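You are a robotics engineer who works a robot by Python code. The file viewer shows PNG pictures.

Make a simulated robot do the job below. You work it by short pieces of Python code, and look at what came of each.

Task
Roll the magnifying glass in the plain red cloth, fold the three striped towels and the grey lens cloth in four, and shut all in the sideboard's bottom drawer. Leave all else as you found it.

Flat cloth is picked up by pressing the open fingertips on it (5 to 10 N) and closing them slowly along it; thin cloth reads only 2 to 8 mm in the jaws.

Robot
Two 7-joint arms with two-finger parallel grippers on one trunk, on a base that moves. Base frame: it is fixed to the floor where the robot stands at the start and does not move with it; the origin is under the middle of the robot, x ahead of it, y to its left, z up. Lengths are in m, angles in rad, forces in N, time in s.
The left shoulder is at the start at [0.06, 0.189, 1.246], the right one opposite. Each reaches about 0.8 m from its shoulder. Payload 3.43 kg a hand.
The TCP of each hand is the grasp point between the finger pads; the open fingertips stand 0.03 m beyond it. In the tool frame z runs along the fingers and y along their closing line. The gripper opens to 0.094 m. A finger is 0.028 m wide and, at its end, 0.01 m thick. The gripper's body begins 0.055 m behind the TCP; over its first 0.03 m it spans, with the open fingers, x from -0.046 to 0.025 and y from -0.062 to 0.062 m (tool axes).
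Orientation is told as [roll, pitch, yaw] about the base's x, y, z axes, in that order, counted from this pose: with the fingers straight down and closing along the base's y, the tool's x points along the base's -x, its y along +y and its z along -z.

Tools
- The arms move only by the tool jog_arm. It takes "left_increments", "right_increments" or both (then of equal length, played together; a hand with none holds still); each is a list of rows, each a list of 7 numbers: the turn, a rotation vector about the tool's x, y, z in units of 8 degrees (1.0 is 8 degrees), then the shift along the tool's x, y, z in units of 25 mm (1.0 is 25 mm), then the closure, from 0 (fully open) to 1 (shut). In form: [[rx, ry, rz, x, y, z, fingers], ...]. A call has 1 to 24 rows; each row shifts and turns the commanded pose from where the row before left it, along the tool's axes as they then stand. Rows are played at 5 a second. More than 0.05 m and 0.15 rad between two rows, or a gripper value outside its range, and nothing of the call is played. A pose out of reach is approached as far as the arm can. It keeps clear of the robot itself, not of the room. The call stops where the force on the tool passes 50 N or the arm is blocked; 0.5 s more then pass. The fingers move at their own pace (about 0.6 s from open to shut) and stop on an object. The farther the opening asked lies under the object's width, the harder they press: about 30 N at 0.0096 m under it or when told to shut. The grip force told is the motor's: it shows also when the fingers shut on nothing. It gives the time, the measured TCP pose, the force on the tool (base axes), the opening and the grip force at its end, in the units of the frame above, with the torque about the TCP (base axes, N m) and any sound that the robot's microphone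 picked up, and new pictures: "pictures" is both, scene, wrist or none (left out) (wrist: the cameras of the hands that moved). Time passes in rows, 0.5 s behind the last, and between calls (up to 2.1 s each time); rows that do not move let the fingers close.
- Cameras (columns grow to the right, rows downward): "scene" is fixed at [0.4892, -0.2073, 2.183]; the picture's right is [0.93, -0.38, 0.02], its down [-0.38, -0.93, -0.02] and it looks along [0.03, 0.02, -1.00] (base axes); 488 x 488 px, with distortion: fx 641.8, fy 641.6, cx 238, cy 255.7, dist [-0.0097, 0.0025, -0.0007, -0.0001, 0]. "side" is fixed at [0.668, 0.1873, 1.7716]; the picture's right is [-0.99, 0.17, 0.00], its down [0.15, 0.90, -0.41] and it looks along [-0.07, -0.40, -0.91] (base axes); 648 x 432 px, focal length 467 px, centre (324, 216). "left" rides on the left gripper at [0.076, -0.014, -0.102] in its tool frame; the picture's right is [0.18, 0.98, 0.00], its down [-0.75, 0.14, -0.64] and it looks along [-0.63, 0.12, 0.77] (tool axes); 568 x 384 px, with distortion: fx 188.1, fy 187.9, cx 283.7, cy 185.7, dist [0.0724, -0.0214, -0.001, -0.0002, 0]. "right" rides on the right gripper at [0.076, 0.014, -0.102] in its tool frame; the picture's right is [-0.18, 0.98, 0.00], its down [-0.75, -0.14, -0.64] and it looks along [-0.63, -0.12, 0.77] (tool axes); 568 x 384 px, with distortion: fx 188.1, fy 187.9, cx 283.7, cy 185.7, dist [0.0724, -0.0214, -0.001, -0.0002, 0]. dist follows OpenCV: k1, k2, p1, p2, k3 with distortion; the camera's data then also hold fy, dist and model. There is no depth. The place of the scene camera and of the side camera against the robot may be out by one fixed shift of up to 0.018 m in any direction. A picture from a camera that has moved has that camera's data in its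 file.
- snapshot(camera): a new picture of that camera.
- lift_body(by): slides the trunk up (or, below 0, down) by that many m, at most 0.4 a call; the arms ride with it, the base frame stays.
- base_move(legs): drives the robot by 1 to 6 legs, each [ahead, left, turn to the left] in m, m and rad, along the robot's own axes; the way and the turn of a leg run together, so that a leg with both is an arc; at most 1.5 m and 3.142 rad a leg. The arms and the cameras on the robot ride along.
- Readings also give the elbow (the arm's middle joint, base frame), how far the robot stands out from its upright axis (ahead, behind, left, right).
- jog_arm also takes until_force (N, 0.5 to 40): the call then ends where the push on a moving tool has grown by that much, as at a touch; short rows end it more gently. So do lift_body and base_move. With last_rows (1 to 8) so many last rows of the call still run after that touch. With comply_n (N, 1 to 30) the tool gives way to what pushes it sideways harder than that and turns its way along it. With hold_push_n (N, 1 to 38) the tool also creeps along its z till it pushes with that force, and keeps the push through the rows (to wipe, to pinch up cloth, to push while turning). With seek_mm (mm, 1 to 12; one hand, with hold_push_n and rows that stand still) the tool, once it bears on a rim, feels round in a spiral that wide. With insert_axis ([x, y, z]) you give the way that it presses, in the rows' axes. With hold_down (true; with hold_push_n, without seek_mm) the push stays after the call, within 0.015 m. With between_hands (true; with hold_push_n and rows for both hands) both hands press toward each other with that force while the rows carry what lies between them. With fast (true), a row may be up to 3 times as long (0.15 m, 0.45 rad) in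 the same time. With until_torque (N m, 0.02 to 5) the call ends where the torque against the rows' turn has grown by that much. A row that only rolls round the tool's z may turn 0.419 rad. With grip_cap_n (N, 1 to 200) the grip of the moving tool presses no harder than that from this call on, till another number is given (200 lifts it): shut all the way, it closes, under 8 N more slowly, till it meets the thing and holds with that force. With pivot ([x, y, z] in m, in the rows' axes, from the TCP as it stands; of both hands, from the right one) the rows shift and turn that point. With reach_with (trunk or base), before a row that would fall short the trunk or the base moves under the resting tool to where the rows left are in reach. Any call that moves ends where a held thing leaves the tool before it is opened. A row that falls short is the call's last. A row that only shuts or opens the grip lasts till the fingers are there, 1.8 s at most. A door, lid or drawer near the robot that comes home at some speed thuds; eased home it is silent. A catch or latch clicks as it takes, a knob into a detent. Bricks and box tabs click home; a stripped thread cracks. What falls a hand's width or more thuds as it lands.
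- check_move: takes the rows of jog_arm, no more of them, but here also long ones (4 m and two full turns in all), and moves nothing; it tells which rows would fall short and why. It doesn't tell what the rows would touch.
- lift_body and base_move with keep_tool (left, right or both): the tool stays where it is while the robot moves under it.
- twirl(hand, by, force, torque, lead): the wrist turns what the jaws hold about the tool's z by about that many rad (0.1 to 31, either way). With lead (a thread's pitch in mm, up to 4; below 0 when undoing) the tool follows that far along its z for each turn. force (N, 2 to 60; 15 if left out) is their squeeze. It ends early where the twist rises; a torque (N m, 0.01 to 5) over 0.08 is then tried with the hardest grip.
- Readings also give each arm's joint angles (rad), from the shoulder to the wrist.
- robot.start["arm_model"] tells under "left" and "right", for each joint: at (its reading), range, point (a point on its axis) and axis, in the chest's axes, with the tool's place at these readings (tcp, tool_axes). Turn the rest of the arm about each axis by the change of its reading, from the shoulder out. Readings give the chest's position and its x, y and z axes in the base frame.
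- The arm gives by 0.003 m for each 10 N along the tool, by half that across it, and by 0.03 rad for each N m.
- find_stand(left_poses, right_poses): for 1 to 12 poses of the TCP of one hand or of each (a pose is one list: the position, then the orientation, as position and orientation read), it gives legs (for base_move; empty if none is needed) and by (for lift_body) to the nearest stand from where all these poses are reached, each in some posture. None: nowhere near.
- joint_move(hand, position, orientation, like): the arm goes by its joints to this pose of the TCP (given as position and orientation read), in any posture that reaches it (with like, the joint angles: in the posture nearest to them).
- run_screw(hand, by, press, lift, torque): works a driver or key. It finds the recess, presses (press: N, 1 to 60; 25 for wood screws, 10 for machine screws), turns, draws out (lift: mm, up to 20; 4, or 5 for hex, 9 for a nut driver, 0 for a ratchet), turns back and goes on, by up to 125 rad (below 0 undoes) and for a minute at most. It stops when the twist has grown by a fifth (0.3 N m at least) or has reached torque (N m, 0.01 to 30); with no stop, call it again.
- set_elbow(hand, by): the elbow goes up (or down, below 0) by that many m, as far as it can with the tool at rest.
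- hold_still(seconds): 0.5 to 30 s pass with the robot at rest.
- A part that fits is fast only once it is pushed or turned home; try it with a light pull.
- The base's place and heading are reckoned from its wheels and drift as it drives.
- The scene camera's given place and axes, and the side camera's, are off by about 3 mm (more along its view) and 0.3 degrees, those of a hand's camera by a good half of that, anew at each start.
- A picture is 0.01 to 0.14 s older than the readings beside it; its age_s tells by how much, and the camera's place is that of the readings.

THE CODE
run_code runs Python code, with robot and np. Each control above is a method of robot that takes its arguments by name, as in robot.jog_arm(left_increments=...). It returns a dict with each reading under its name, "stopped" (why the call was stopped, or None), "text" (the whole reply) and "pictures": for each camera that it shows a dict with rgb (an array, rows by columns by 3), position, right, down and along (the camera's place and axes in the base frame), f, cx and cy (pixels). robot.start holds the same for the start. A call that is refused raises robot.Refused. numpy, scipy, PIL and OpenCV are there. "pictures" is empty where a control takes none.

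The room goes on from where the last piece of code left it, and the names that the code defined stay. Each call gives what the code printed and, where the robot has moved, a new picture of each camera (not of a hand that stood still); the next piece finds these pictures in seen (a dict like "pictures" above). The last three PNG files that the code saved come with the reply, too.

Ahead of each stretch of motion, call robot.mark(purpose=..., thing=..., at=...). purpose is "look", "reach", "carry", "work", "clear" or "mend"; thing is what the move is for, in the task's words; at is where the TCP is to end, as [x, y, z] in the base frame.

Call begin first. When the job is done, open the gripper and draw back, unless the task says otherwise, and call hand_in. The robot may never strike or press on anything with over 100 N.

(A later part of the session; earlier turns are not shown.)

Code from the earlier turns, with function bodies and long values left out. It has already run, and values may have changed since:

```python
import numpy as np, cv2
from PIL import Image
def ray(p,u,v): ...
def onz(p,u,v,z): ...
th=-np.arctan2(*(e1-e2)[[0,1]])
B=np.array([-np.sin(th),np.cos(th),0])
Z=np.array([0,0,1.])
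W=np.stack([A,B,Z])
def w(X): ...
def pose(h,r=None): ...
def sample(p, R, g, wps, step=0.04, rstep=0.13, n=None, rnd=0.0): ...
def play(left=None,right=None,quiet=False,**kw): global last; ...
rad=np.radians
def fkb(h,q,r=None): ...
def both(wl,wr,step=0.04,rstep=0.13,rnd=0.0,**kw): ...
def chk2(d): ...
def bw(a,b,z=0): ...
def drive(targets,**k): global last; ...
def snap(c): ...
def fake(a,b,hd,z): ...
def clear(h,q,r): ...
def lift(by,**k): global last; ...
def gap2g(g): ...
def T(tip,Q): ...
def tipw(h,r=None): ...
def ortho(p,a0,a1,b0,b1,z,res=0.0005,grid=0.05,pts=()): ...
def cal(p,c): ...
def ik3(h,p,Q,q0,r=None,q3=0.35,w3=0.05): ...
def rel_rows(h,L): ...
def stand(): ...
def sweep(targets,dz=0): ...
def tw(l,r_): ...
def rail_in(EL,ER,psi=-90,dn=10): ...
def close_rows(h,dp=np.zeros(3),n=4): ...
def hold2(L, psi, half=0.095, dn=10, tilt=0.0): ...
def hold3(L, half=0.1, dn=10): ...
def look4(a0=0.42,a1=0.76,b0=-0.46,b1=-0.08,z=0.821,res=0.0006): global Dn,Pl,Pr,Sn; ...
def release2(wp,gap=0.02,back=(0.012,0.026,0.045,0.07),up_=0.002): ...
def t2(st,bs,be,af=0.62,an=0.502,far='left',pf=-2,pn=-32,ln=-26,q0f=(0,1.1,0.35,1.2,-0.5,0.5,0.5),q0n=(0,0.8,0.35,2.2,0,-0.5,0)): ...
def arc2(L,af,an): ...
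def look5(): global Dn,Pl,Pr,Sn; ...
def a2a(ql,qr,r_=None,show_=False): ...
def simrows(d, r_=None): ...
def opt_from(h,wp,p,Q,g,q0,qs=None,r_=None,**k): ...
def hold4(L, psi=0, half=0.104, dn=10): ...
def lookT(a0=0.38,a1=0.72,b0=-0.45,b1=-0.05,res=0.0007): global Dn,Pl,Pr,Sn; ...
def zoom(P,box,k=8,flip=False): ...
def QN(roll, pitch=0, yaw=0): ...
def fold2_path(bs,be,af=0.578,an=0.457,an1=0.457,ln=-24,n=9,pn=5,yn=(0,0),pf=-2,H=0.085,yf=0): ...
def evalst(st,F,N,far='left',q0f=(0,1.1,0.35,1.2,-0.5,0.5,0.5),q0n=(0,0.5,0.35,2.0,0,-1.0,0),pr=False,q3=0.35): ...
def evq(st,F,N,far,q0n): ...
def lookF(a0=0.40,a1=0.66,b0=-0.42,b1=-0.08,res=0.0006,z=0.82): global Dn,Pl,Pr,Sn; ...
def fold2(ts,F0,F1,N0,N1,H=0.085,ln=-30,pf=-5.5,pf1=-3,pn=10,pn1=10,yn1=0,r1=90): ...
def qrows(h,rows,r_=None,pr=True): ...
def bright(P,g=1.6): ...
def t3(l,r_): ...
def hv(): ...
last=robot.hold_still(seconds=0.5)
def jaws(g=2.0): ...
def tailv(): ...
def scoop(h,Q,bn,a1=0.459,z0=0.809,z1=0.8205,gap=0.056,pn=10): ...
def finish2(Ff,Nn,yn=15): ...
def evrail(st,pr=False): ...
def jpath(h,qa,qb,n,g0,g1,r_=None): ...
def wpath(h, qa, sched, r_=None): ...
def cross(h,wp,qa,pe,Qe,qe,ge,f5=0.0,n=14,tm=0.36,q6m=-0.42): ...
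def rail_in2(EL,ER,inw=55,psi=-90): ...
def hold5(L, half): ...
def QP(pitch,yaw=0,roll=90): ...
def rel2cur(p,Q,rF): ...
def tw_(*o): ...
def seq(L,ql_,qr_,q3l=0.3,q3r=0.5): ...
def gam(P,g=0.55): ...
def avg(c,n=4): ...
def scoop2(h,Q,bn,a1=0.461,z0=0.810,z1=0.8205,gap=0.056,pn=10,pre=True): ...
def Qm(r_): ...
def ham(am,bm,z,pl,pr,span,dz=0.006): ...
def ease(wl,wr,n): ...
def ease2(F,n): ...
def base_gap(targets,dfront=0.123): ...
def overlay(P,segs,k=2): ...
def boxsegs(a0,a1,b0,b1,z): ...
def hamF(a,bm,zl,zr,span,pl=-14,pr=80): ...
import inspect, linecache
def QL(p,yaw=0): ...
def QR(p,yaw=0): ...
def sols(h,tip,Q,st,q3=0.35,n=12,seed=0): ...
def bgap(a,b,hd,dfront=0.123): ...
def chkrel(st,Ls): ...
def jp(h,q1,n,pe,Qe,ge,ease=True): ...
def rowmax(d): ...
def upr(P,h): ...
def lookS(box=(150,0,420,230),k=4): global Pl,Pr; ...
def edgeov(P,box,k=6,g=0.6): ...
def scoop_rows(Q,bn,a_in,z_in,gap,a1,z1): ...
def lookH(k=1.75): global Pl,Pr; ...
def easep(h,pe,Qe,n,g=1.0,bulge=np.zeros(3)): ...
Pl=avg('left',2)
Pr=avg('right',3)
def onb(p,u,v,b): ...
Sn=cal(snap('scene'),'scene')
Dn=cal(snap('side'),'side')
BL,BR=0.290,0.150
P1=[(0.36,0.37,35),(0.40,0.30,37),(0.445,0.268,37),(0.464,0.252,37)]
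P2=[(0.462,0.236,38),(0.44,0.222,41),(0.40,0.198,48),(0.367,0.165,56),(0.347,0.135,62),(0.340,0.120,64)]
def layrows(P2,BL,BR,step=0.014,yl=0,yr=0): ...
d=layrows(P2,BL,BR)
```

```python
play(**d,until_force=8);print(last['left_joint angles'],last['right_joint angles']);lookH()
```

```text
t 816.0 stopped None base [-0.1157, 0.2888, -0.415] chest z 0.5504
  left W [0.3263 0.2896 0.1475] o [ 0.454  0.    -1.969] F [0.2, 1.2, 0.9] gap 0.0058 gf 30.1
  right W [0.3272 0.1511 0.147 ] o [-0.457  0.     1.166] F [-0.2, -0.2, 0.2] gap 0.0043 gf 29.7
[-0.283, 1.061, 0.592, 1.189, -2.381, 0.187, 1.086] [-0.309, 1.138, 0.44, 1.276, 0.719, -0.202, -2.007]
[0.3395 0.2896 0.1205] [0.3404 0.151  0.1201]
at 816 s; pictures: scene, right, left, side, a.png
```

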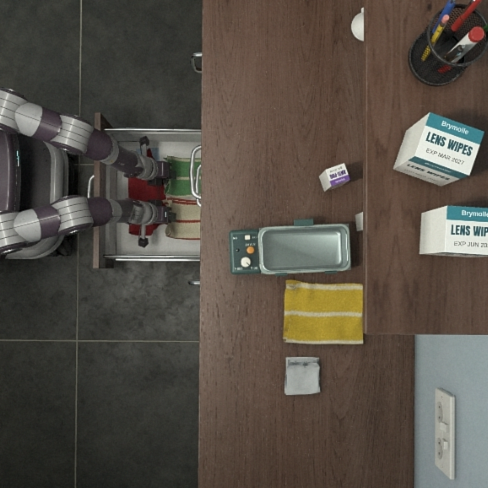

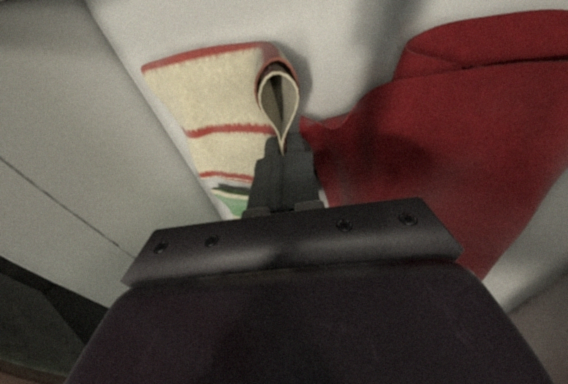

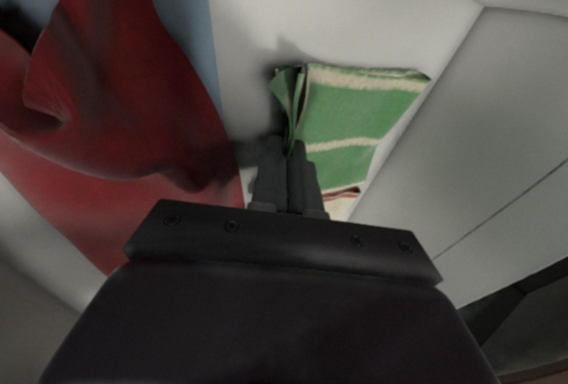

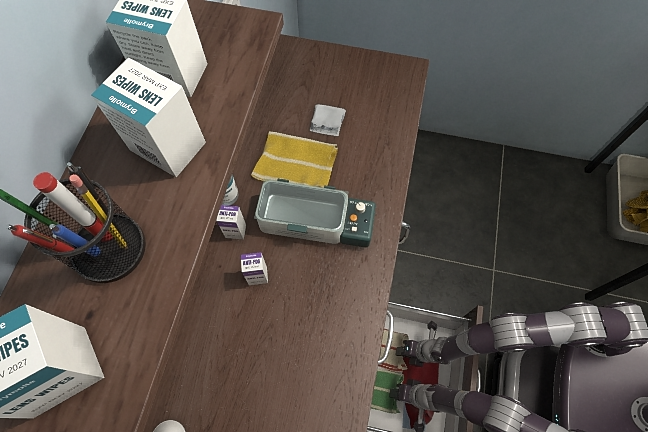

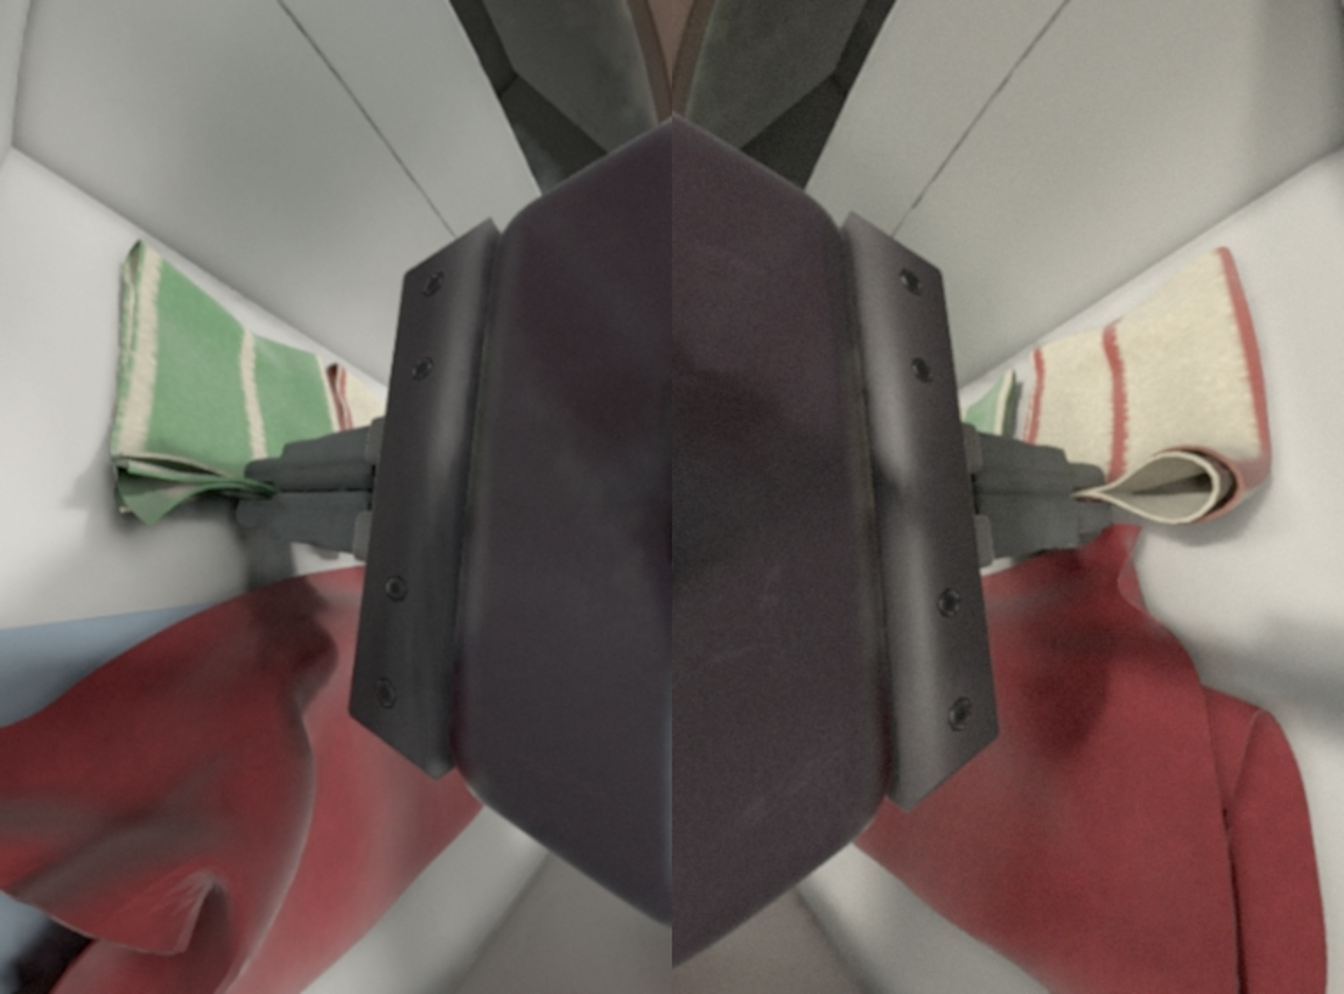

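```python
Pl=avg('left',8);Pr=avg('right',8)
Image.fromarray(np.hstack([zoom(gam(Pl,0.45),(0,0,240,200),4),zoom(gam(Pr,0.55),(328,0,568,200),4)])).save('a.png')
Image.fromarray(np.hstack([ortho(gam(P,0.6),0.15,0.52,0.02,0.42,0.112,0.0005) for P in(Pl,Pr)])).save('c.png')
```

```text
at 816 s; pictures: a.png, c.png
```

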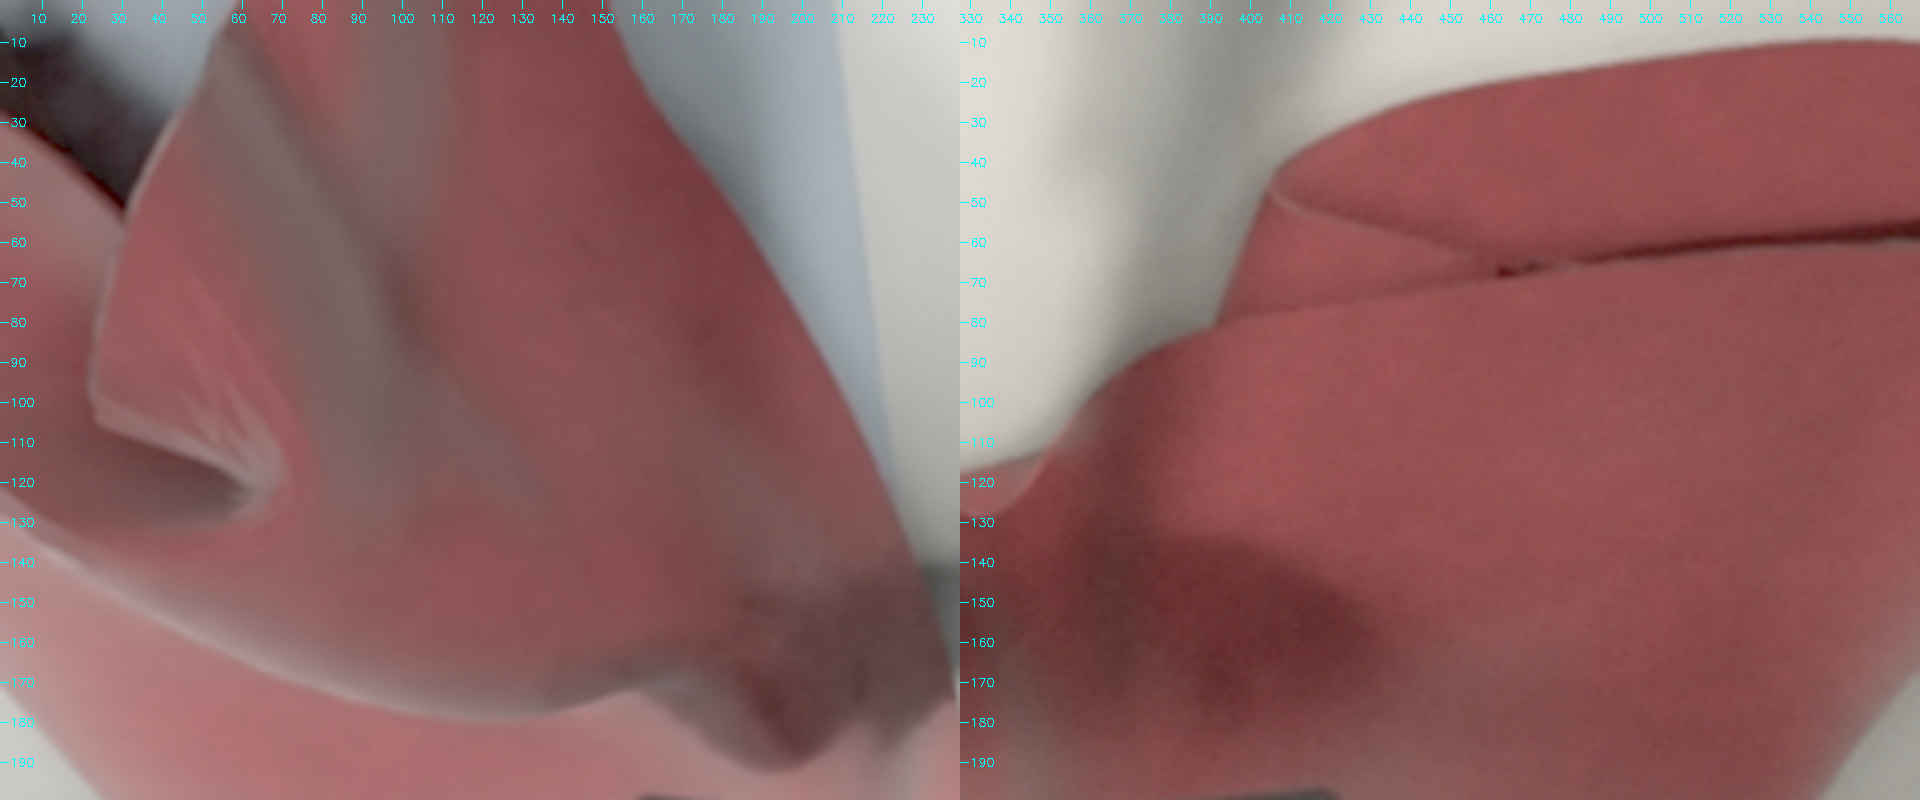

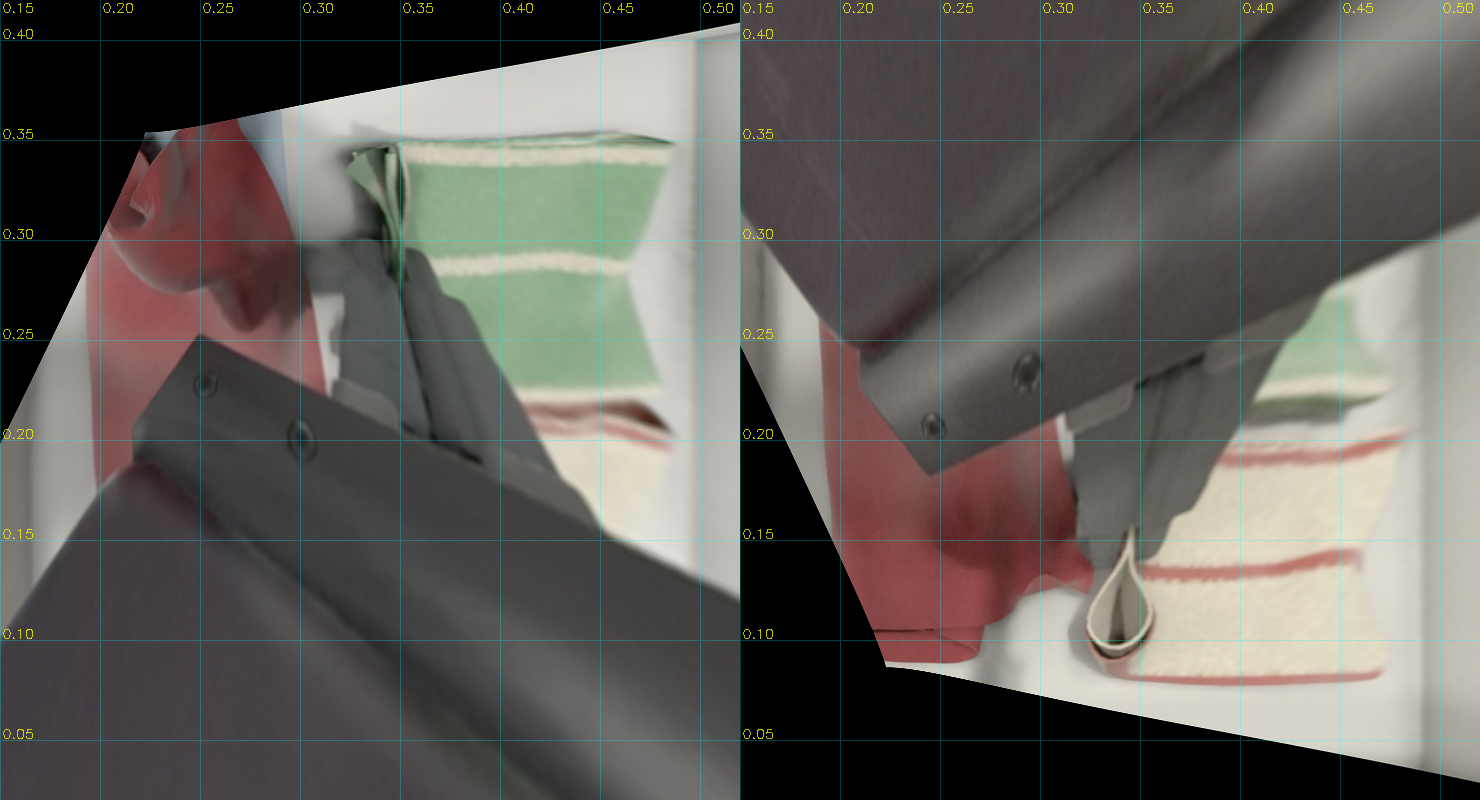

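```python
robot.mark(purpose='clear',thing='green and beige striped towels',at=[float(x) for x in bw(0.30,0.22,0.23)])
def rel3(h,gap=0.024,back=(0.008,0.02,0.036,0.056,0.078,0.10)):
    p,Q=pose(h);g=gap2g(gap);L=[(p+Z*0.001,Q,g),(p+Z*0.001,Q,g)]
    return L+[(p+Z*0.001-Q[:,2]*b_+Z*max(0,b_-0.036)*0.3,Q,g) for b_ in back]
d=dict(left=rel_rows('left',rel3('left')),right=rel_rows('right',rel3('right')))
simrows(d)
if chk2(d): play(**d)
lookH()
Image.fromarray(np.hstack([ortho(gam(P,0.6),0.15,0.52,0.02,0.42,0.115,0.0005) for P in(Pl,Pr)])).save('c.png')
```

```text
arm gaps [0.028 0.028 0.028 0.028 0.028 0.028 0.028 0.028] 
hand gaps [0.038 0.038 0.038 0.038 0.038 0.038 0.038 0.038] 
 {'ldfront': 0.034, 'ldwl': 0.002, 'rdfront': 0.034, 'rdwr': 0.006} [-0.32  0.64  0.64  1.57 -2.34  0.2   1.08] [-0.34  0.72  0.5   1.65  0.74 -0.22 -1.99]
8 every row is in reach
t 818.9 stopped None base [-0.1157, 0.2888, -0.413] chest z 0.554
  left W [0.2829 0.2895 0.2572] o [ 0.452  0.    -1.969] F [0.3, 1.0, 0.6] gap 0.0238 gf 0.0
  right W [0.2826 0.151  0.2562] o [-0.456  0.     1.166] F [-0.1, -0.3, 0.0] gap 0.0242 gf 0.0
[0.296  0.2895 0.2302] [0.2958 0.1509 0.2293]
at 819 s; pictures: scene, right, left, side, a.png, c.png
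```

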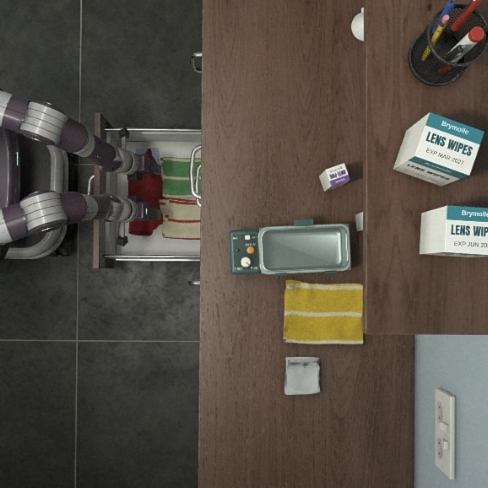

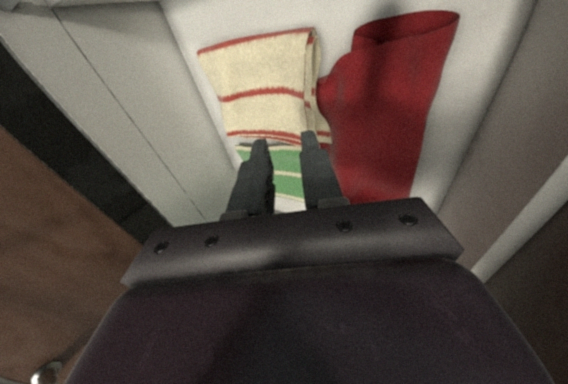

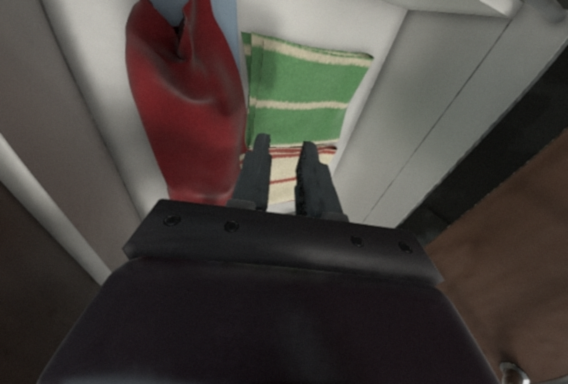

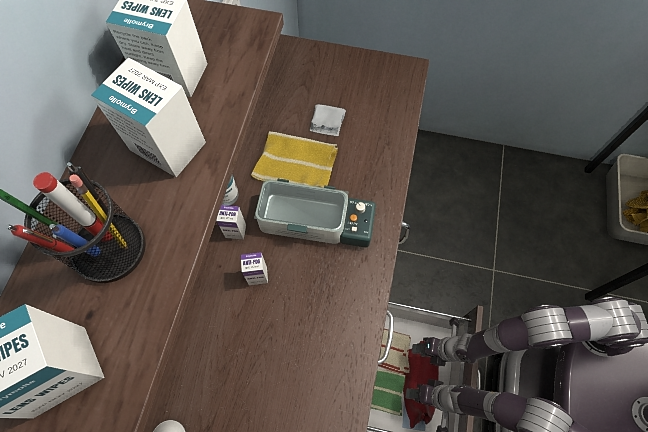

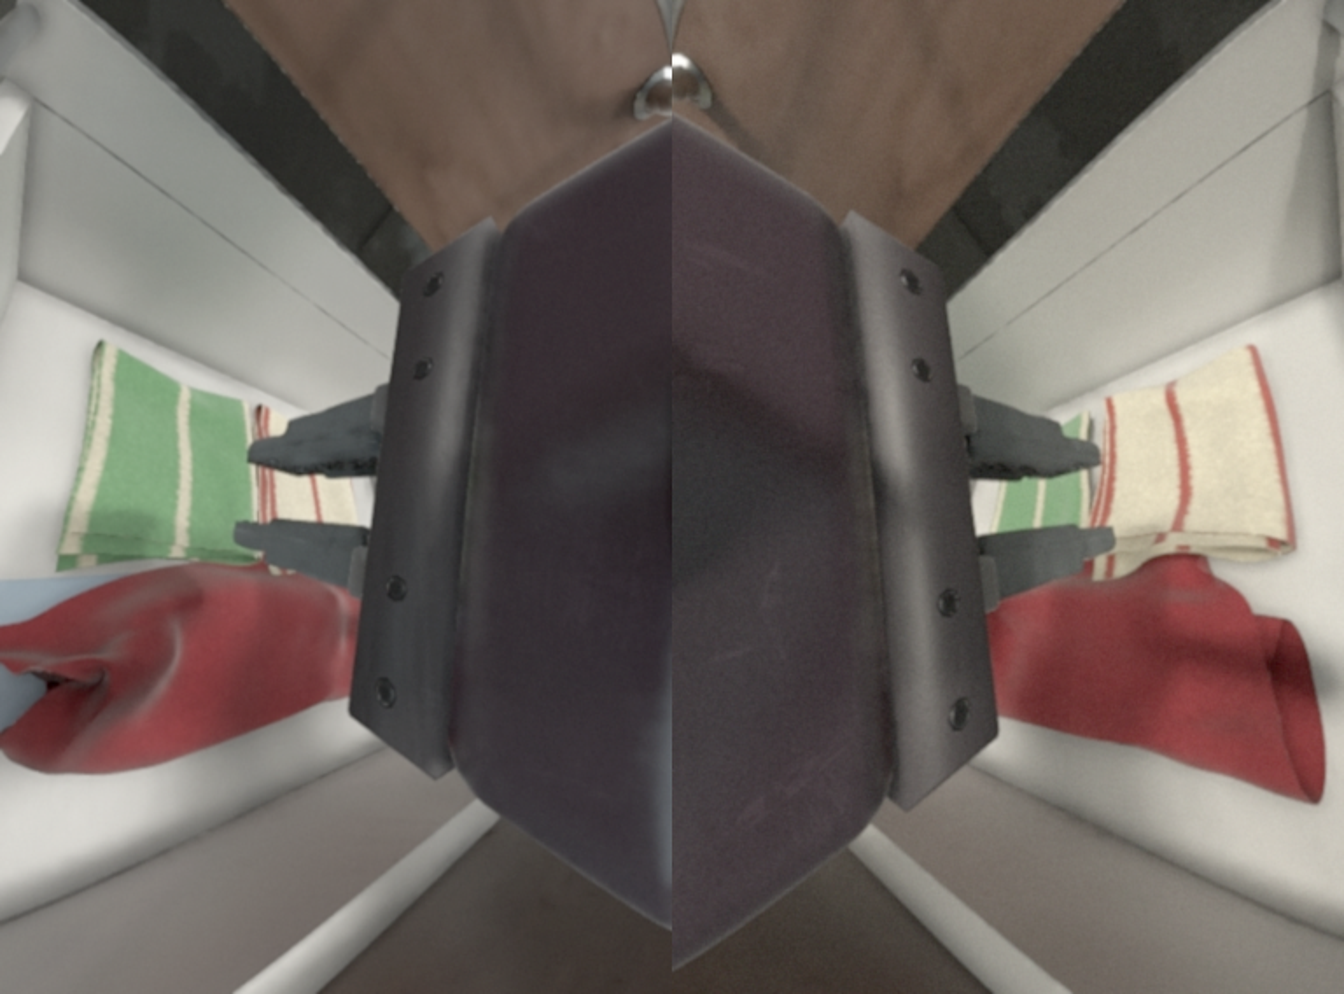

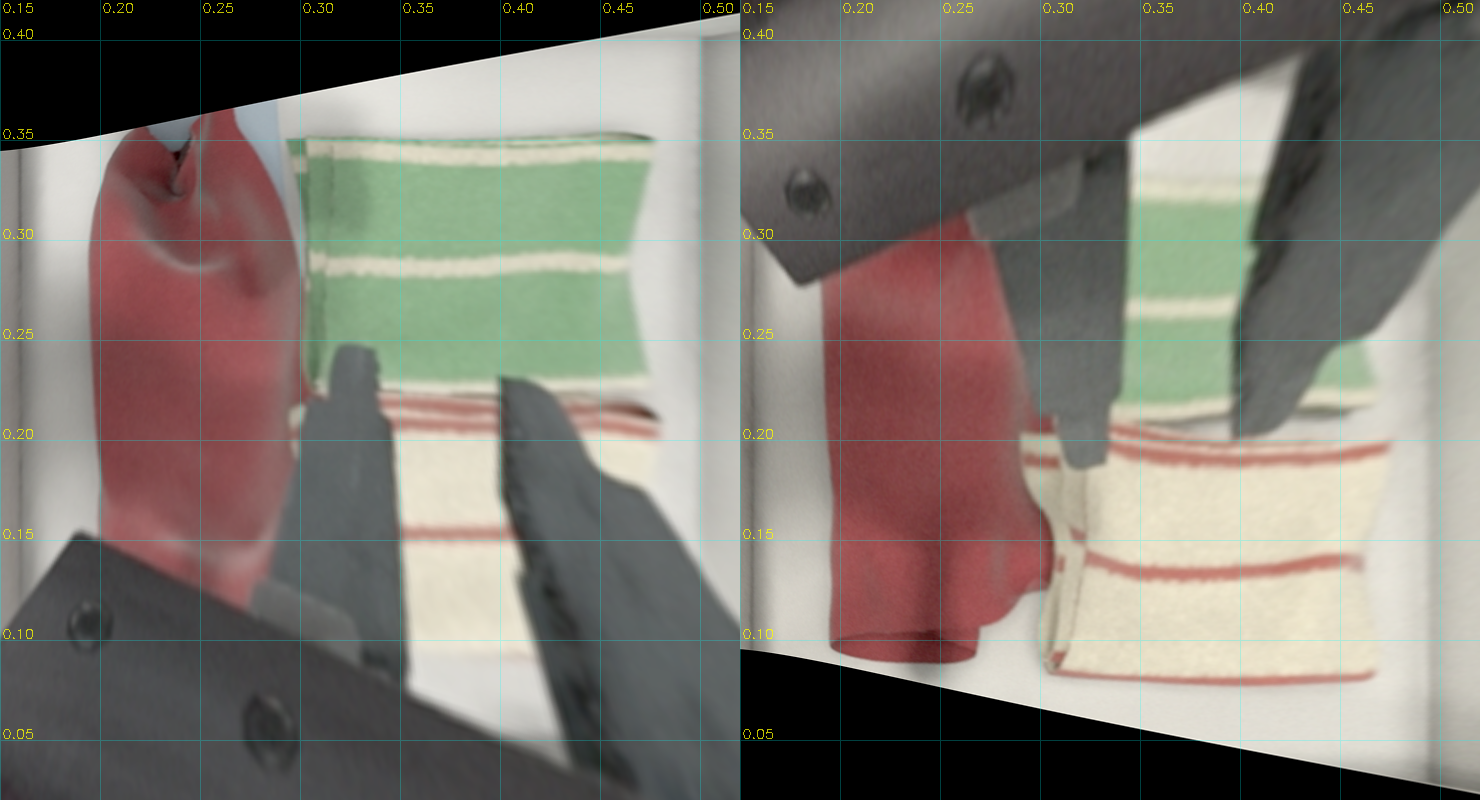

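```python
res=[]
for hd in range(-5,50,3):
    for a in np.arange(-0.27,-0.13,0.004):
        for b in np.arange(0.0,0.16,0.005):
            c,s_=np.cos(rad(hd)),np.sin(rad(hd));sh=np.array([a+0.058*c+0.19*s_,b+0.058*s_-0.19*c])
            dl=np.linalg.norm(sh-[0.67,-0.236]);dy=np.linalg.norm(sh-[0.669,-0.105])
            if dl<0.80:
                g=bgap(a,b,hd)
                if min(g)>=0.02: res.append((round(dl,3),round(dy,3),hd,round(a,3),round(b,3),*g))
res=np.array(res)
for hd in np.unique(res[:,2]):
    x=res[res[:,2]==hd];print(x[x[:,0].argmin()])
Sn=cal(avg('scene',3),'scene')
im=zoom(gam(Sn,0.7),(265,265,385,410),7)
Image.fromarray(np.hstack([im,zoom(gam(avg('side',3),0.8),(240,70,360,215),7)])).save('a.png')
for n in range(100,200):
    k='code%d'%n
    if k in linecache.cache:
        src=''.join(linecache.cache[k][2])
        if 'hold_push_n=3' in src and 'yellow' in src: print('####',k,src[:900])
```

```text
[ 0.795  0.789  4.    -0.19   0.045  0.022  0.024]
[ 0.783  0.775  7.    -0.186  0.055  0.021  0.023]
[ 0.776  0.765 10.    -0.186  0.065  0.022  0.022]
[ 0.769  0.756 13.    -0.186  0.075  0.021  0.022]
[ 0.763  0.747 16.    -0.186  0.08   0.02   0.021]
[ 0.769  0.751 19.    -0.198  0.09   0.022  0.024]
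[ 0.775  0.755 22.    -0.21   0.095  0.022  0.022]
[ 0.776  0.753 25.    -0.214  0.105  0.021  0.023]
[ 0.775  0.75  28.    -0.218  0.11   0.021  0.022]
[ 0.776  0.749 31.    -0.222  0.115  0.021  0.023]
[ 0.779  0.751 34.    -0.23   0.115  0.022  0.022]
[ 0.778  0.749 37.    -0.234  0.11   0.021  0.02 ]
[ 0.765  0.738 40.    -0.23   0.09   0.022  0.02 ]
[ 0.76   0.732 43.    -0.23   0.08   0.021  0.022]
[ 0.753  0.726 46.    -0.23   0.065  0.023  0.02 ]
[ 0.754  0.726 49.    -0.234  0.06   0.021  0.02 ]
at 819 s; pictures: a.png
```

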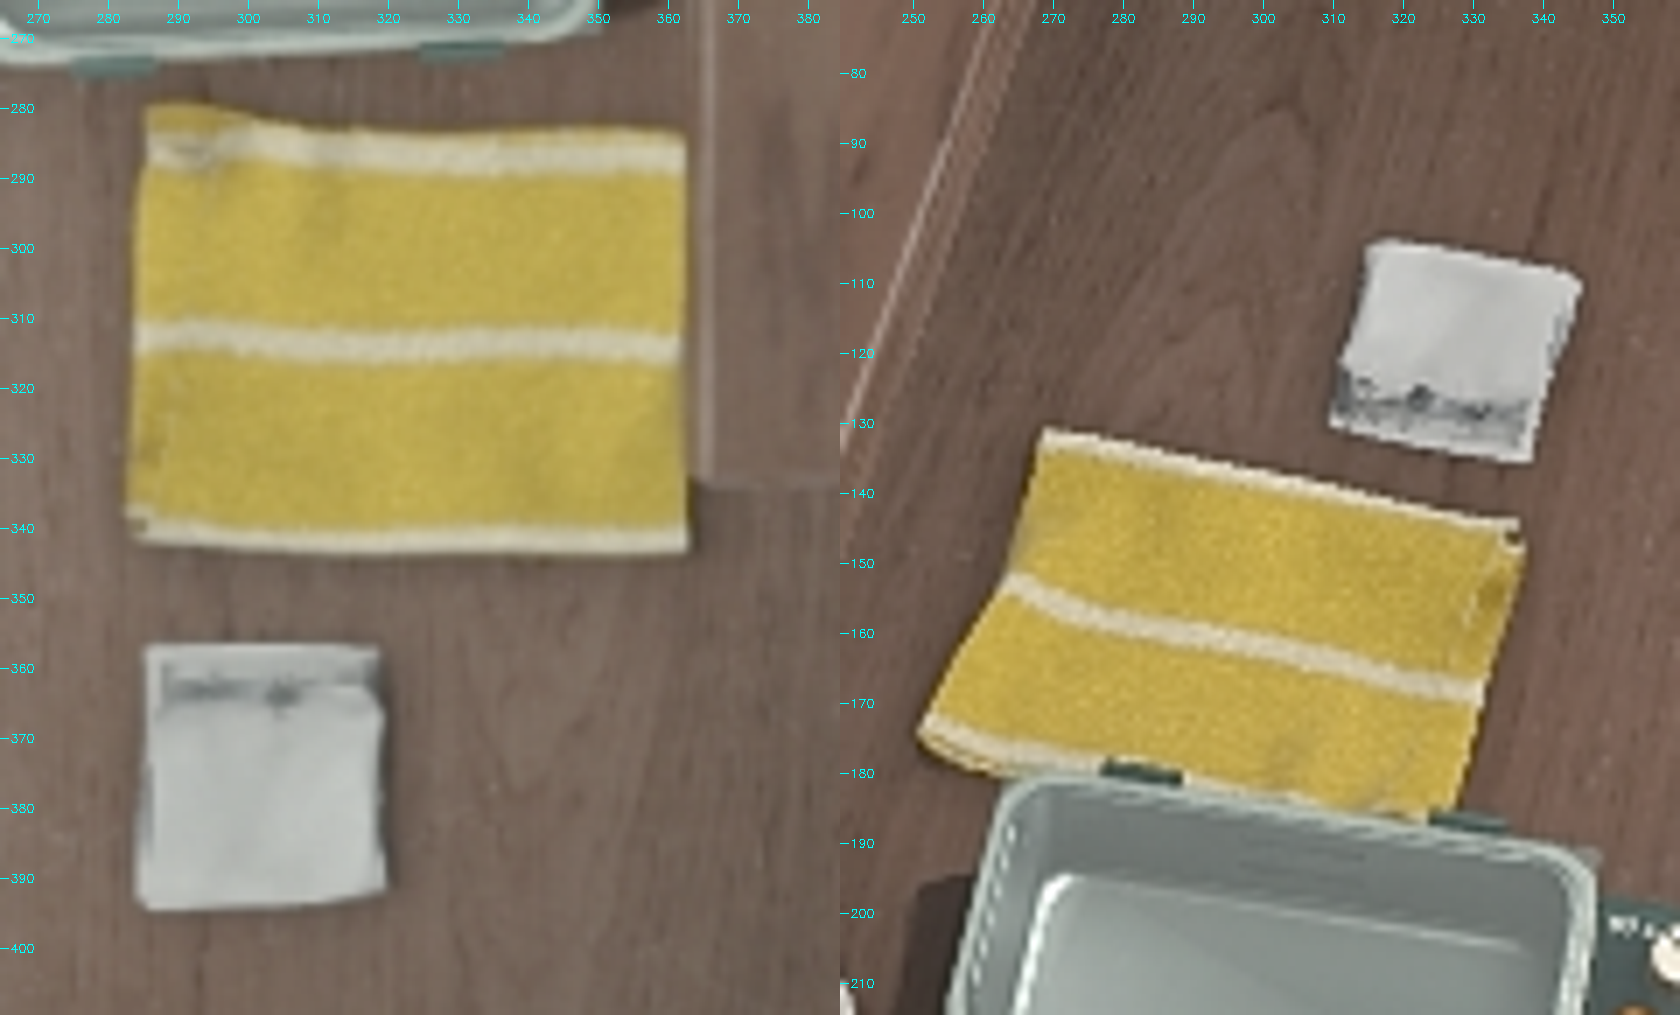

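```python
st2=(-0.187,0.078,13,0.89);r2=fake(*st2);print(bgap(*st2[:3]))
def QD(p,yaw): return QN(0,p,yaw)
def ctip(c,Q): # tip centre for a contact of the fingertips' lower corners at c
    return np.array(c)+w(Q[:,0])*0.014
print(W@QD(30,12))
q=np.array([-0.2,1.3,0.35,0.6,-2.5,-0.4,2.5])
for c,p,yaw in(((0.672,-0.11,0.823),31,14),((0.62,-0.11,0.823),31,14),((0.57,-0.11,0.823),31,14),((0.52,-0.11,0.823),31,14),((0.474,-0.11,0.823),31,14),((0.57,-0.18,0.87),31,8),((0.67,-0.243,0.82),29,0),((0.62,-0.243,0.82),29,0),((0.57,-0.243,0.82),29,0),((0.468,-0.255,0.82),29,0)):
    Q=QD(p,yaw);q,e1,e2=ik3('right',T(ctip(c,Q),Q),Q,q,r2,0.2,0.01);print(c,q.round(2),round(e1,4),round(e2,3),{k:v for k,v in clear('right',q,r2).items() if v<0.05})
Q=QR(10);q,e1,e2=ik3('right',T((0.42,-0.255,0.815),Q),Q,q,r2,0.3);print(q.round(2),e1)
for yaw in(-3,-8,-12):
  for tip in((0.40,-0.105,0.82),(0.465,-0.105,0.816)):
    Q=QL(8,yaw);ql,e1,e2=ik3('left',T(tip,Q),Q,np.array([-0.6,1.2,0.35,1.0,-2.0,0.8,0.9]),r2,0.3);print(yaw,ql.round(2),round(e1,4),a2a(ql,q,r2).min().round(3))
qL0=np.array(last['left_joint angles']);qR0=np.array(last['right_joint angles'])
Q=QL(8,-6);ql=ik3('left',T((0.40,-0.105,0.82),Q),Q,ql,r2,0.3)[0]
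chkrel(st2,dict(left=jpath('left',qL0,ql,14,0.7,0.4,r2)+[(T((0.465,-0.105,0.816),Q),Q,0.4),(T((0.43,-0.105,0.9),QL(15,-6)),QL(15,-6),1),(T((0.365,-0.095,0.925),QL(20,-8)),QL(20,-8),1)],right=jpath('right',qR0,q,14,0.7,0.4,r2)+[(T((0.465,-0.255,0.816),QR(10)),QR(10),0.4),(T((0.43,-0.255,0.88),QR(15)),QR(15),1),(T((0.365,-0.245,0.9),QR(20)),QR(20),1)]))
```

```text
(np.float64(0.021), np.float64(0.025))
[[-0.4891 -0.2079  0.8471]
 [-0.104   0.9781  0.1801]
 [-0.866   0.     -0.5   ]]
(0.672, -0.11, 0.823) [ 0.35  1.01  0.25  0.67 -2.17 -0.38  2.01] 0.0 0.0 {'sb': -0.028, 'cleaner': 0.04, 'panel': 0.04}
(0.62, -0.11, 0.823) [ 0.36  0.77  0.28  1.11 -1.53 -0.32  1.33] 0.0 0.0 {'sb': -0.021, 'panel': 0.04}
(0.57, -0.11, 0.823) [ 0.38  0.64  0.24  1.44 -1.1  -0.38  0.86] 0.0 0.0 {'sb': 0.021}
(0.52, -0.11, 0.823) [ 0.39  0.53  0.22  1.71 -0.88 -0.46  0.6 ] 0.0 0.0 {'sb': 0.029}
(0.474, -0.11, 0.823) [ 0.42  0.44  0.21  1.92 -0.77 -0.55  0.45] 0.0 0.0 {}
(0.57, -0.18, 0.87) [ 0.48  0.62  0.15  1.43 -1.42 -0.34  1.2 ] 0.0 0.0 {'sb': 0.045}
(0.67, -0.243, 0.82) [ 0.5   1.1   0.1   0.75 -2.12 -0.28  2.  ] 0.0 0.0 {'sb': -0.028}
(0.62, -0.243, 0.82) [ 0.52  0.82  0.28  1.05 -1.37 -0.26  1.22] 0.0 0.0 {'sb': -0.016}
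(0.57, -0.243, 0.82) [ 0.55  0.69  0.25  1.39 -0.93 -0.36  0.74] 0.0 0.0 {'sb': 0.014}
(0.468, -0.255, 0.82) [ 0.67  0.48  0.23  1.85 -0.76 -0.58  0.44] 0.0 0.0 {}
[ 0.76  0.53  0.3   2.06 -0.57 -1.18 -1.43] 6.5957711634129e-07
-3 [-1.05  0.89  0.3   1.15 -2.09  0.92  0.9 ] 0.0 0.046
-3 [-0.97  1.07  0.3   0.77 -2.01  0.76  0.7 ] 0.0 0.058
-8 [-1.02  0.86  0.3   1.24 -2.25  0.88  1.02] 0.0 0.056
-8 [-0.93  1.02  0.3   0.89 -2.19  0.71  0.87] 0.0 0.077
-12 [-0.99  0.83  0.3   1.29 -2.38  0.86  1.13] 0.0 0.066
-12 [-0.91  0.99  0.3   0.95 -2.35  0.68  1.  ] 0.0 0.087
every row is in reach
at 819 s; pictures: scene, side
```

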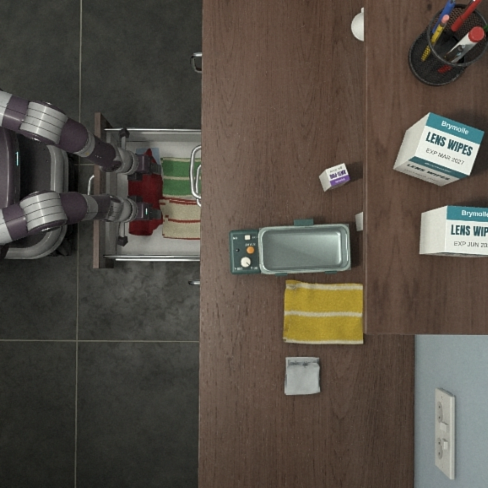

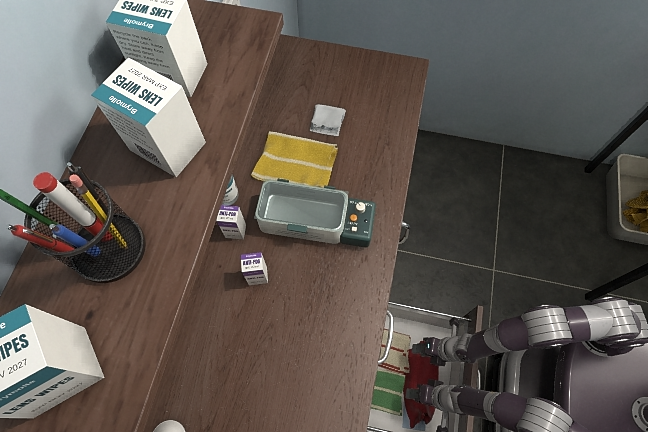

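```python
def QD(p,yaw): return QN(180,p,yaw)
print(W@QD(30,12))
q=np.array([0.35,1.0,0.25,0.67,-2.17,-0.38,-1.1]);qs_=[]
for c,p,yaw in(((0.672,-0.11,0.86),31,14),((0.672,-0.11,0.823),31,14),((0.62,-0.11,0.823),31,14),((0.57,-0.11,0.823),31,14),((0.52,-0.11,0.823),31,14),((0.474,-0.11,0.823),31,14),((0.57,-0.18,0.87),31,8),((0.67,-0.243,0.85),29,0),((0.67,-0.243,0.82),29,0),((0.62,-0.243,0.82),29,0),((0.57,-0.243,0.82),29,0),((0.468,-0.255,0.82),29,0)):
    Q=QD(p,yaw);q,e1,e2=ik3('right',T(ctip(c,Q),Q),Q,q,r2,0.2,0.01);qs_.append(q);print(c,q.round(2),round(e1,4),round(e2,3),{k:v for k,v in clear('right',q,r2).items() if v<0.05})
print(qR0)
for t in np.linspace(0,1,11):
    qq=qR0+(qs_[0]-qR0)*t;p_,Q_=fkb('right',qq,r2);print(w(p_+0.03*Q_[:,2]).round(3),w(Q_[:,2]).round(2),a2a(qL0,qq,r2).min().round(3),{k:v for k,v in clear('right',qq,r2).items() if v<0.05})
```

```text
[[ 0.4891  0.2079  0.8471]
 [ 0.104  -0.9781  0.1801]
 [ 0.866  -0.     -0.5   ]]
(0.672, -0.11, 0.86) [ 0.34  1.1   0.15  0.41 -2.55 -0.57 -0.71] 0.0 0.0 {'cleaner': 0.045, 'panel': 0.049}
(0.672, -0.11, 0.823) [ 0.34  1.09  0.21  0.46 -2.44 -0.48 -0.83] 0.0 0.0 {'sb': 0.027, 'cleaner': 0.039, 'panel': 0.041}
(0.62, -0.11, 0.823) [ 0.35  0.78  0.28  0.99 -1.85 -0.33 -1.47] 0.0 0.0 {'sb': 0.027, 'panel': 0.041}
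(0.57, -0.11, 0.823) [ 0.36  0.63  0.26  1.34 -1.34 -0.33 -2.02] 0.0 0.0 {'sb': 0.027}
(0.52, -0.11, 0.823) [ 0.38  0.51  0.23  1.62 -1.03 -0.4  -2.36] 0.0 0.0 {'sb': 0.033}
(0.474, -0.11, 0.823) [ 0.4   0.41  0.22  1.85 -0.87 -0.47 -2.55] 0.0 0.0 {}
(0.57, -0.18, 0.87) [ 0.47  0.63  0.13  1.33 -1.71 -0.33 -1.63] 0.0 0.0 {}
(0.67, -0.243, 0.85) [ 0.49  1.16  0.07  0.47 -2.6  -0.46 -0.63] 0.0 0.0 {}
(0.67, -0.243, 0.82) [ 0.49  1.15  0.19  0.41 -2.53 -0.41 -0.7 ] 0.0 0.0 {'sb': 0.02}
(0.62, -0.243, 0.82) [ 0.52  0.81  0.32  0.9  -1.81 -0.26 -1.47] 0.0 0.0 {'sb': 0.02}
(0.57, -0.243, 0.82) [ 0.54  0.67  0.28  1.28 -1.18 -0.3  -2.14] 0.0 0.0 {'sb': 0.02}
(0.468, -0.255, 0.82) [ 0.66  0.45  0.24  1.78 -0.86 -0.5  -2.57] 0.0 0.0 {}
[-0.344  0.714  0.527  1.632  0.731 -0.222 -1.984]
[0.325 0.132 0.567] [ 0.43  0.1  -0.9 ] 0.028 {}
[0.399 0.149 0.599] [ 0.56  0.19 -0.8 ] 0.049 {'h3': 0.032}
[0.464 0.158 0.639] [ 0.66  0.28 -0.69] 0.082 {'sb': 0.019, 'h3': 0.019}
[0.519 0.161 0.683] [ 0.73  0.36 -0.58] 0.121 {'sb': -0.028, 'panel': 0.04, 'h3': 0.007}
[0.563 0.155 0.727] [ 0.76  0.44 -0.48] 0.14 {'sb': -0.028, 'panel': -0.007, 'h3': 0.039}
[0.596 0.14  0.765] [ 0.77  0.49 -0.41] 0.158 {'sb': -0.032, 'cleaner': 0.018, 'panel': -0.028}
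[0.621 0.116 0.797] [ 0.77  0.52 -0.38] 0.175 {'sb': -0.02, 'cleaner': -0.008, 'panel': -0.02}
[0.641 0.081 0.82 ] [ 0.76  0.52 -0.39] 0.19 {'sb': -0.02, 'cleaner': -0.009, 'panel': -0.028}
[0.657 0.032 0.838] [ 0.77  0.47 -0.43] 0.203 {'sb': 0.004, 'cleaner': -0.014, 'panel': -0.02}
[ 0.671 -0.031  0.853] [ 0.8   0.37 -0.48] 0.213 {'sb': 0.032, 'cleaner': -0.001, 'panel': 0.001}
[ 0.679 -0.108  0.872] [ 0.83  0.21 -0.52] 0.221 {'cleaner': 0.045, 'panel': 0.049}
at 819 s; pictures: none, as the robot has not moved
```

```python
tg=[(st2[0],st2[1],th+rad(st2[2]))];base_gap(tg);sweep(tg,dz=0.336)
Qv=QD(33,14);qv=ik3('right',T((0.41,-0.095,0.885),Qv),Qv,np.array([0.4,0.41,0.22,1.85,-0.87,-0.47,-2.55]),r2,0.25)[0];print(qv.round(2))
for t in np.linspace(0,1,11):
    qq=qR0+(qv-qR0)*t;p_,Q_=fkb('right',qq,r2);print(w(p_+0.03*Q_[:,2]).round(3),w(Q_[:,2]).round(2),a2a(qL0,qq,r2).min().round(3),{k:v for k,v in clear('right',qq,r2).items() if v<0.05})
```

```text
([0.043, 0.037, 0.032, 0.027, 0.024], np.float64(0.021), 'table', np.float64(0.025))
{'rh3': 0.085}
[ 0.39  0.09  0.25  2.05 -1.05 -0.39 -2.35]
[0.325 0.132 0.567] [ 0.43  0.1  -0.9 ] 0.028 {}
[0.356 0.116 0.602] [ 0.5   0.13 -0.86] 0.056 {}
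[0.382 0.096 0.637] [ 0.56  0.15 -0.82] 0.088 {}
[0.404 0.075 0.673] [ 0.61  0.17 -0.77] 0.119 {}
[0.421 0.051 0.709] [ 0.66  0.18 -0.73] 0.15 {}
[0.432 0.027 0.744] [ 0.7   0.19 -0.68] 0.176 {}
[0.437 0.002 0.777] [ 0.74  0.2  -0.64] 0.197 {}
[ 0.438 -0.023  0.809] [ 0.77  0.21 -0.61] 0.208 {}
[ 0.433 -0.048  0.837] [ 0.79  0.21 -0.58] 0.21 {}
[ 0.424 -0.072  0.863] [ 0.8   0.21 -0.56] 0.211 {}
[ 0.41  -0.095  0.885] [ 0.81  0.2  -0.54] 0.211 {}
at 819 s; pictures: none, as the robot has not moved
```

```python
robot.mark(purpose='reach',thing='folded yellow towel',at=[float(x) for x in T((0.678,-0.11,0.835),QD(31,14))])
lift(0.895-last['chest position'][2]);drive(tg);print(stand(),bgap(*stand()[:3]))
qv=ik3('right',T((0.385,-0.09,0.875),Qv),Qv,qv,last,0.25)[0]
Qy=QD(31,14);ty=ctip((0.672,-0.112,0.852),Qy)
L1=jp('right',qv,15,T((0.385,-0.09,0.875),Qv),Qv,gap2g(0.05),False)
for p_,Q_,g in L1[::2]:print(w(p_+0.03*Q_[:,2]).round(3))
L2=sample(*L1[-1],[(T((0.47,-0.108,0.89),QD(32,14)),QD(32,14),gap2g(0.055)),(T((0.62,-0.112,0.878),Qy),Qy,gap2g(0.056)),(T(ty,Qy),Qy,gap2g(0.056))],step=0.034,rnd=0.03)
Lall=L1+L2
def smooth(L,i0,i1,k=2):
    P=np.array([x[0] for x in L])
    for _ in range(k):
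        P2=P.copy()
        for i in range(i0,i1):P2[i]=0.25*P[i-1]+0.5*P[i]+0.25*P[i+1]
        P=P2
    return [(p,x[1],x[2]) for p,x in zip(P,L)]
Lall=smooth(Lall,10,19,3)
d=dict(right=rel_rows('right',Lall));print(len(Lall),rowmax(d));simrows(d);chk2(d)
```

```text
t 823.7 stopped None base [-0.1157, 0.2888, -0.415] chest z 0.8892
  left W [0.283  0.2895 0.5971] o [ 0.45   0.    -1.969] F [0.3, 1.2, 0.8] gap 0.0238 gf 0.0
  right W [0.2831 0.1515 0.5969] o [-0.456  0.     1.166] F [-0.2, -0.2, -0.1] gap 0.0242 gf 0.1
[[ 0.0164 -0.1463  0.2441]]
t 825.3 stopped None base [-0.1375, 0.1399, -0.163] chest z 0.8891
  left W [0.2841 0.2619 0.5978] o [ 0.452  0.    -1.724] F [-0.7, 1.3, 0.6] gap 0.0238 gf 0.1
  right W [0.3175 0.1283 0.5973] o [-0.455  0.     1.412] F [-0.2, -0.2, -0.2] gap 0.0242 gf 0.0
base W [-0.181   0.0757] 0.23474907899904843
(np.float64(-0.1809555340217348), np.float64(0.07571891908175112), np.float64(13.450131471228623), 0.8891) (np.float64(0.016), np.float64(0.022))
[0.349 0.119 0.593]
[0.38 0.09 0.64]
[0.403 0.059 0.686]
[0.417 0.027 0.731]
[ 0.422 -0.005  0.774]
[ 0.418 -0.036  0.813]
[ 0.405 -0.065  0.847]
[ 0.385 -0.09   0.875]
24 {'right': (np.float64(0.117), np.float64(0.033))}
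arm gaps [0.046 0.067 0.088 0.108 0.128 0.148 0.167 0.183 0.194 0.206 0.209 0.209
 0.21  0.21  0.21  0.211 0.213 0.216 0.218 0.218 0.219 0.22  0.221 0.221] 
hand gaps [0.056 0.075 0.095 0.114 0.133 0.147 0.161 0.176 0.191 0.204 0.217 0.23
 0.242 0.255 0.27  0.285 0.302 0.32  0.329 0.328 0.324 0.317 0.307 0.291] 
 {'rcleaner': 0.045, 'rpanel': 0.048} [-0.32  0.66  0.57  1.63 -2.4   0.21  1.13] [ 0.35  1.18 -0.21  0.82 -2.4  -0.46 -0.88]
24 every row is in reach
at 825 s; pictures: scene, right, left, side
```

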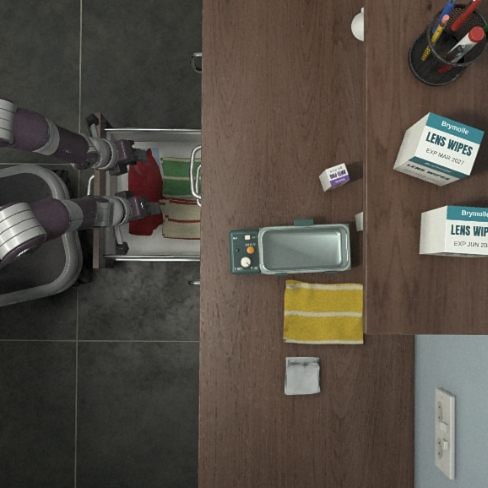

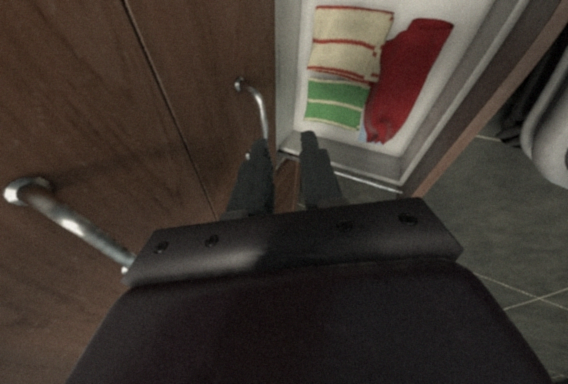

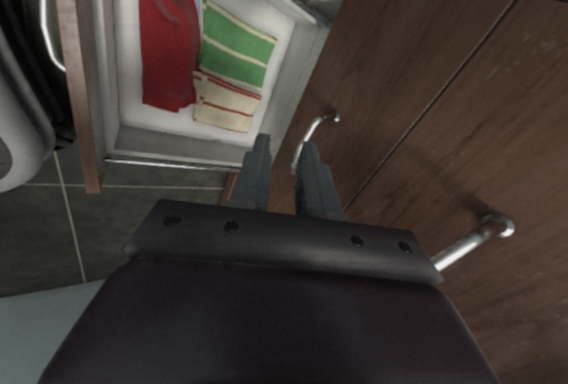

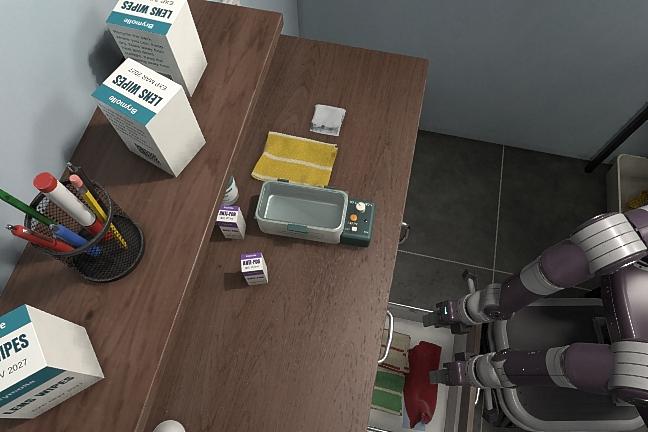

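```python
play(**d);print(last['right_joint angles'],tipw('right'))
Pr=avg('right',4);Sn=cal(snap('scene'),'scene')
Image.fromarray(np.hstack([ortho(gam(P,0.8),0.52,0.86,-0.32,0.02,0.828,0.0005,pts=[tipw('right')]) for P in(Sn,Pr)])).save('a.png')
```

```text
t 831.3 stopped None base [-0.1376, 0.14, -0.163] chest z 0.8891
  right W [ 0.6533 -0.116   0.8787] o [0.001 1.028 2.992] F [0.8, -1.0, 0.3] gap 0.0542 gf 0.1
[0.342, 1.169, -0.222, 0.859, -2.379, -0.447, -0.902] [ 0.6782 -0.1097  0.8632]
at 831 s; pictures: scene, right, side, a.png
```

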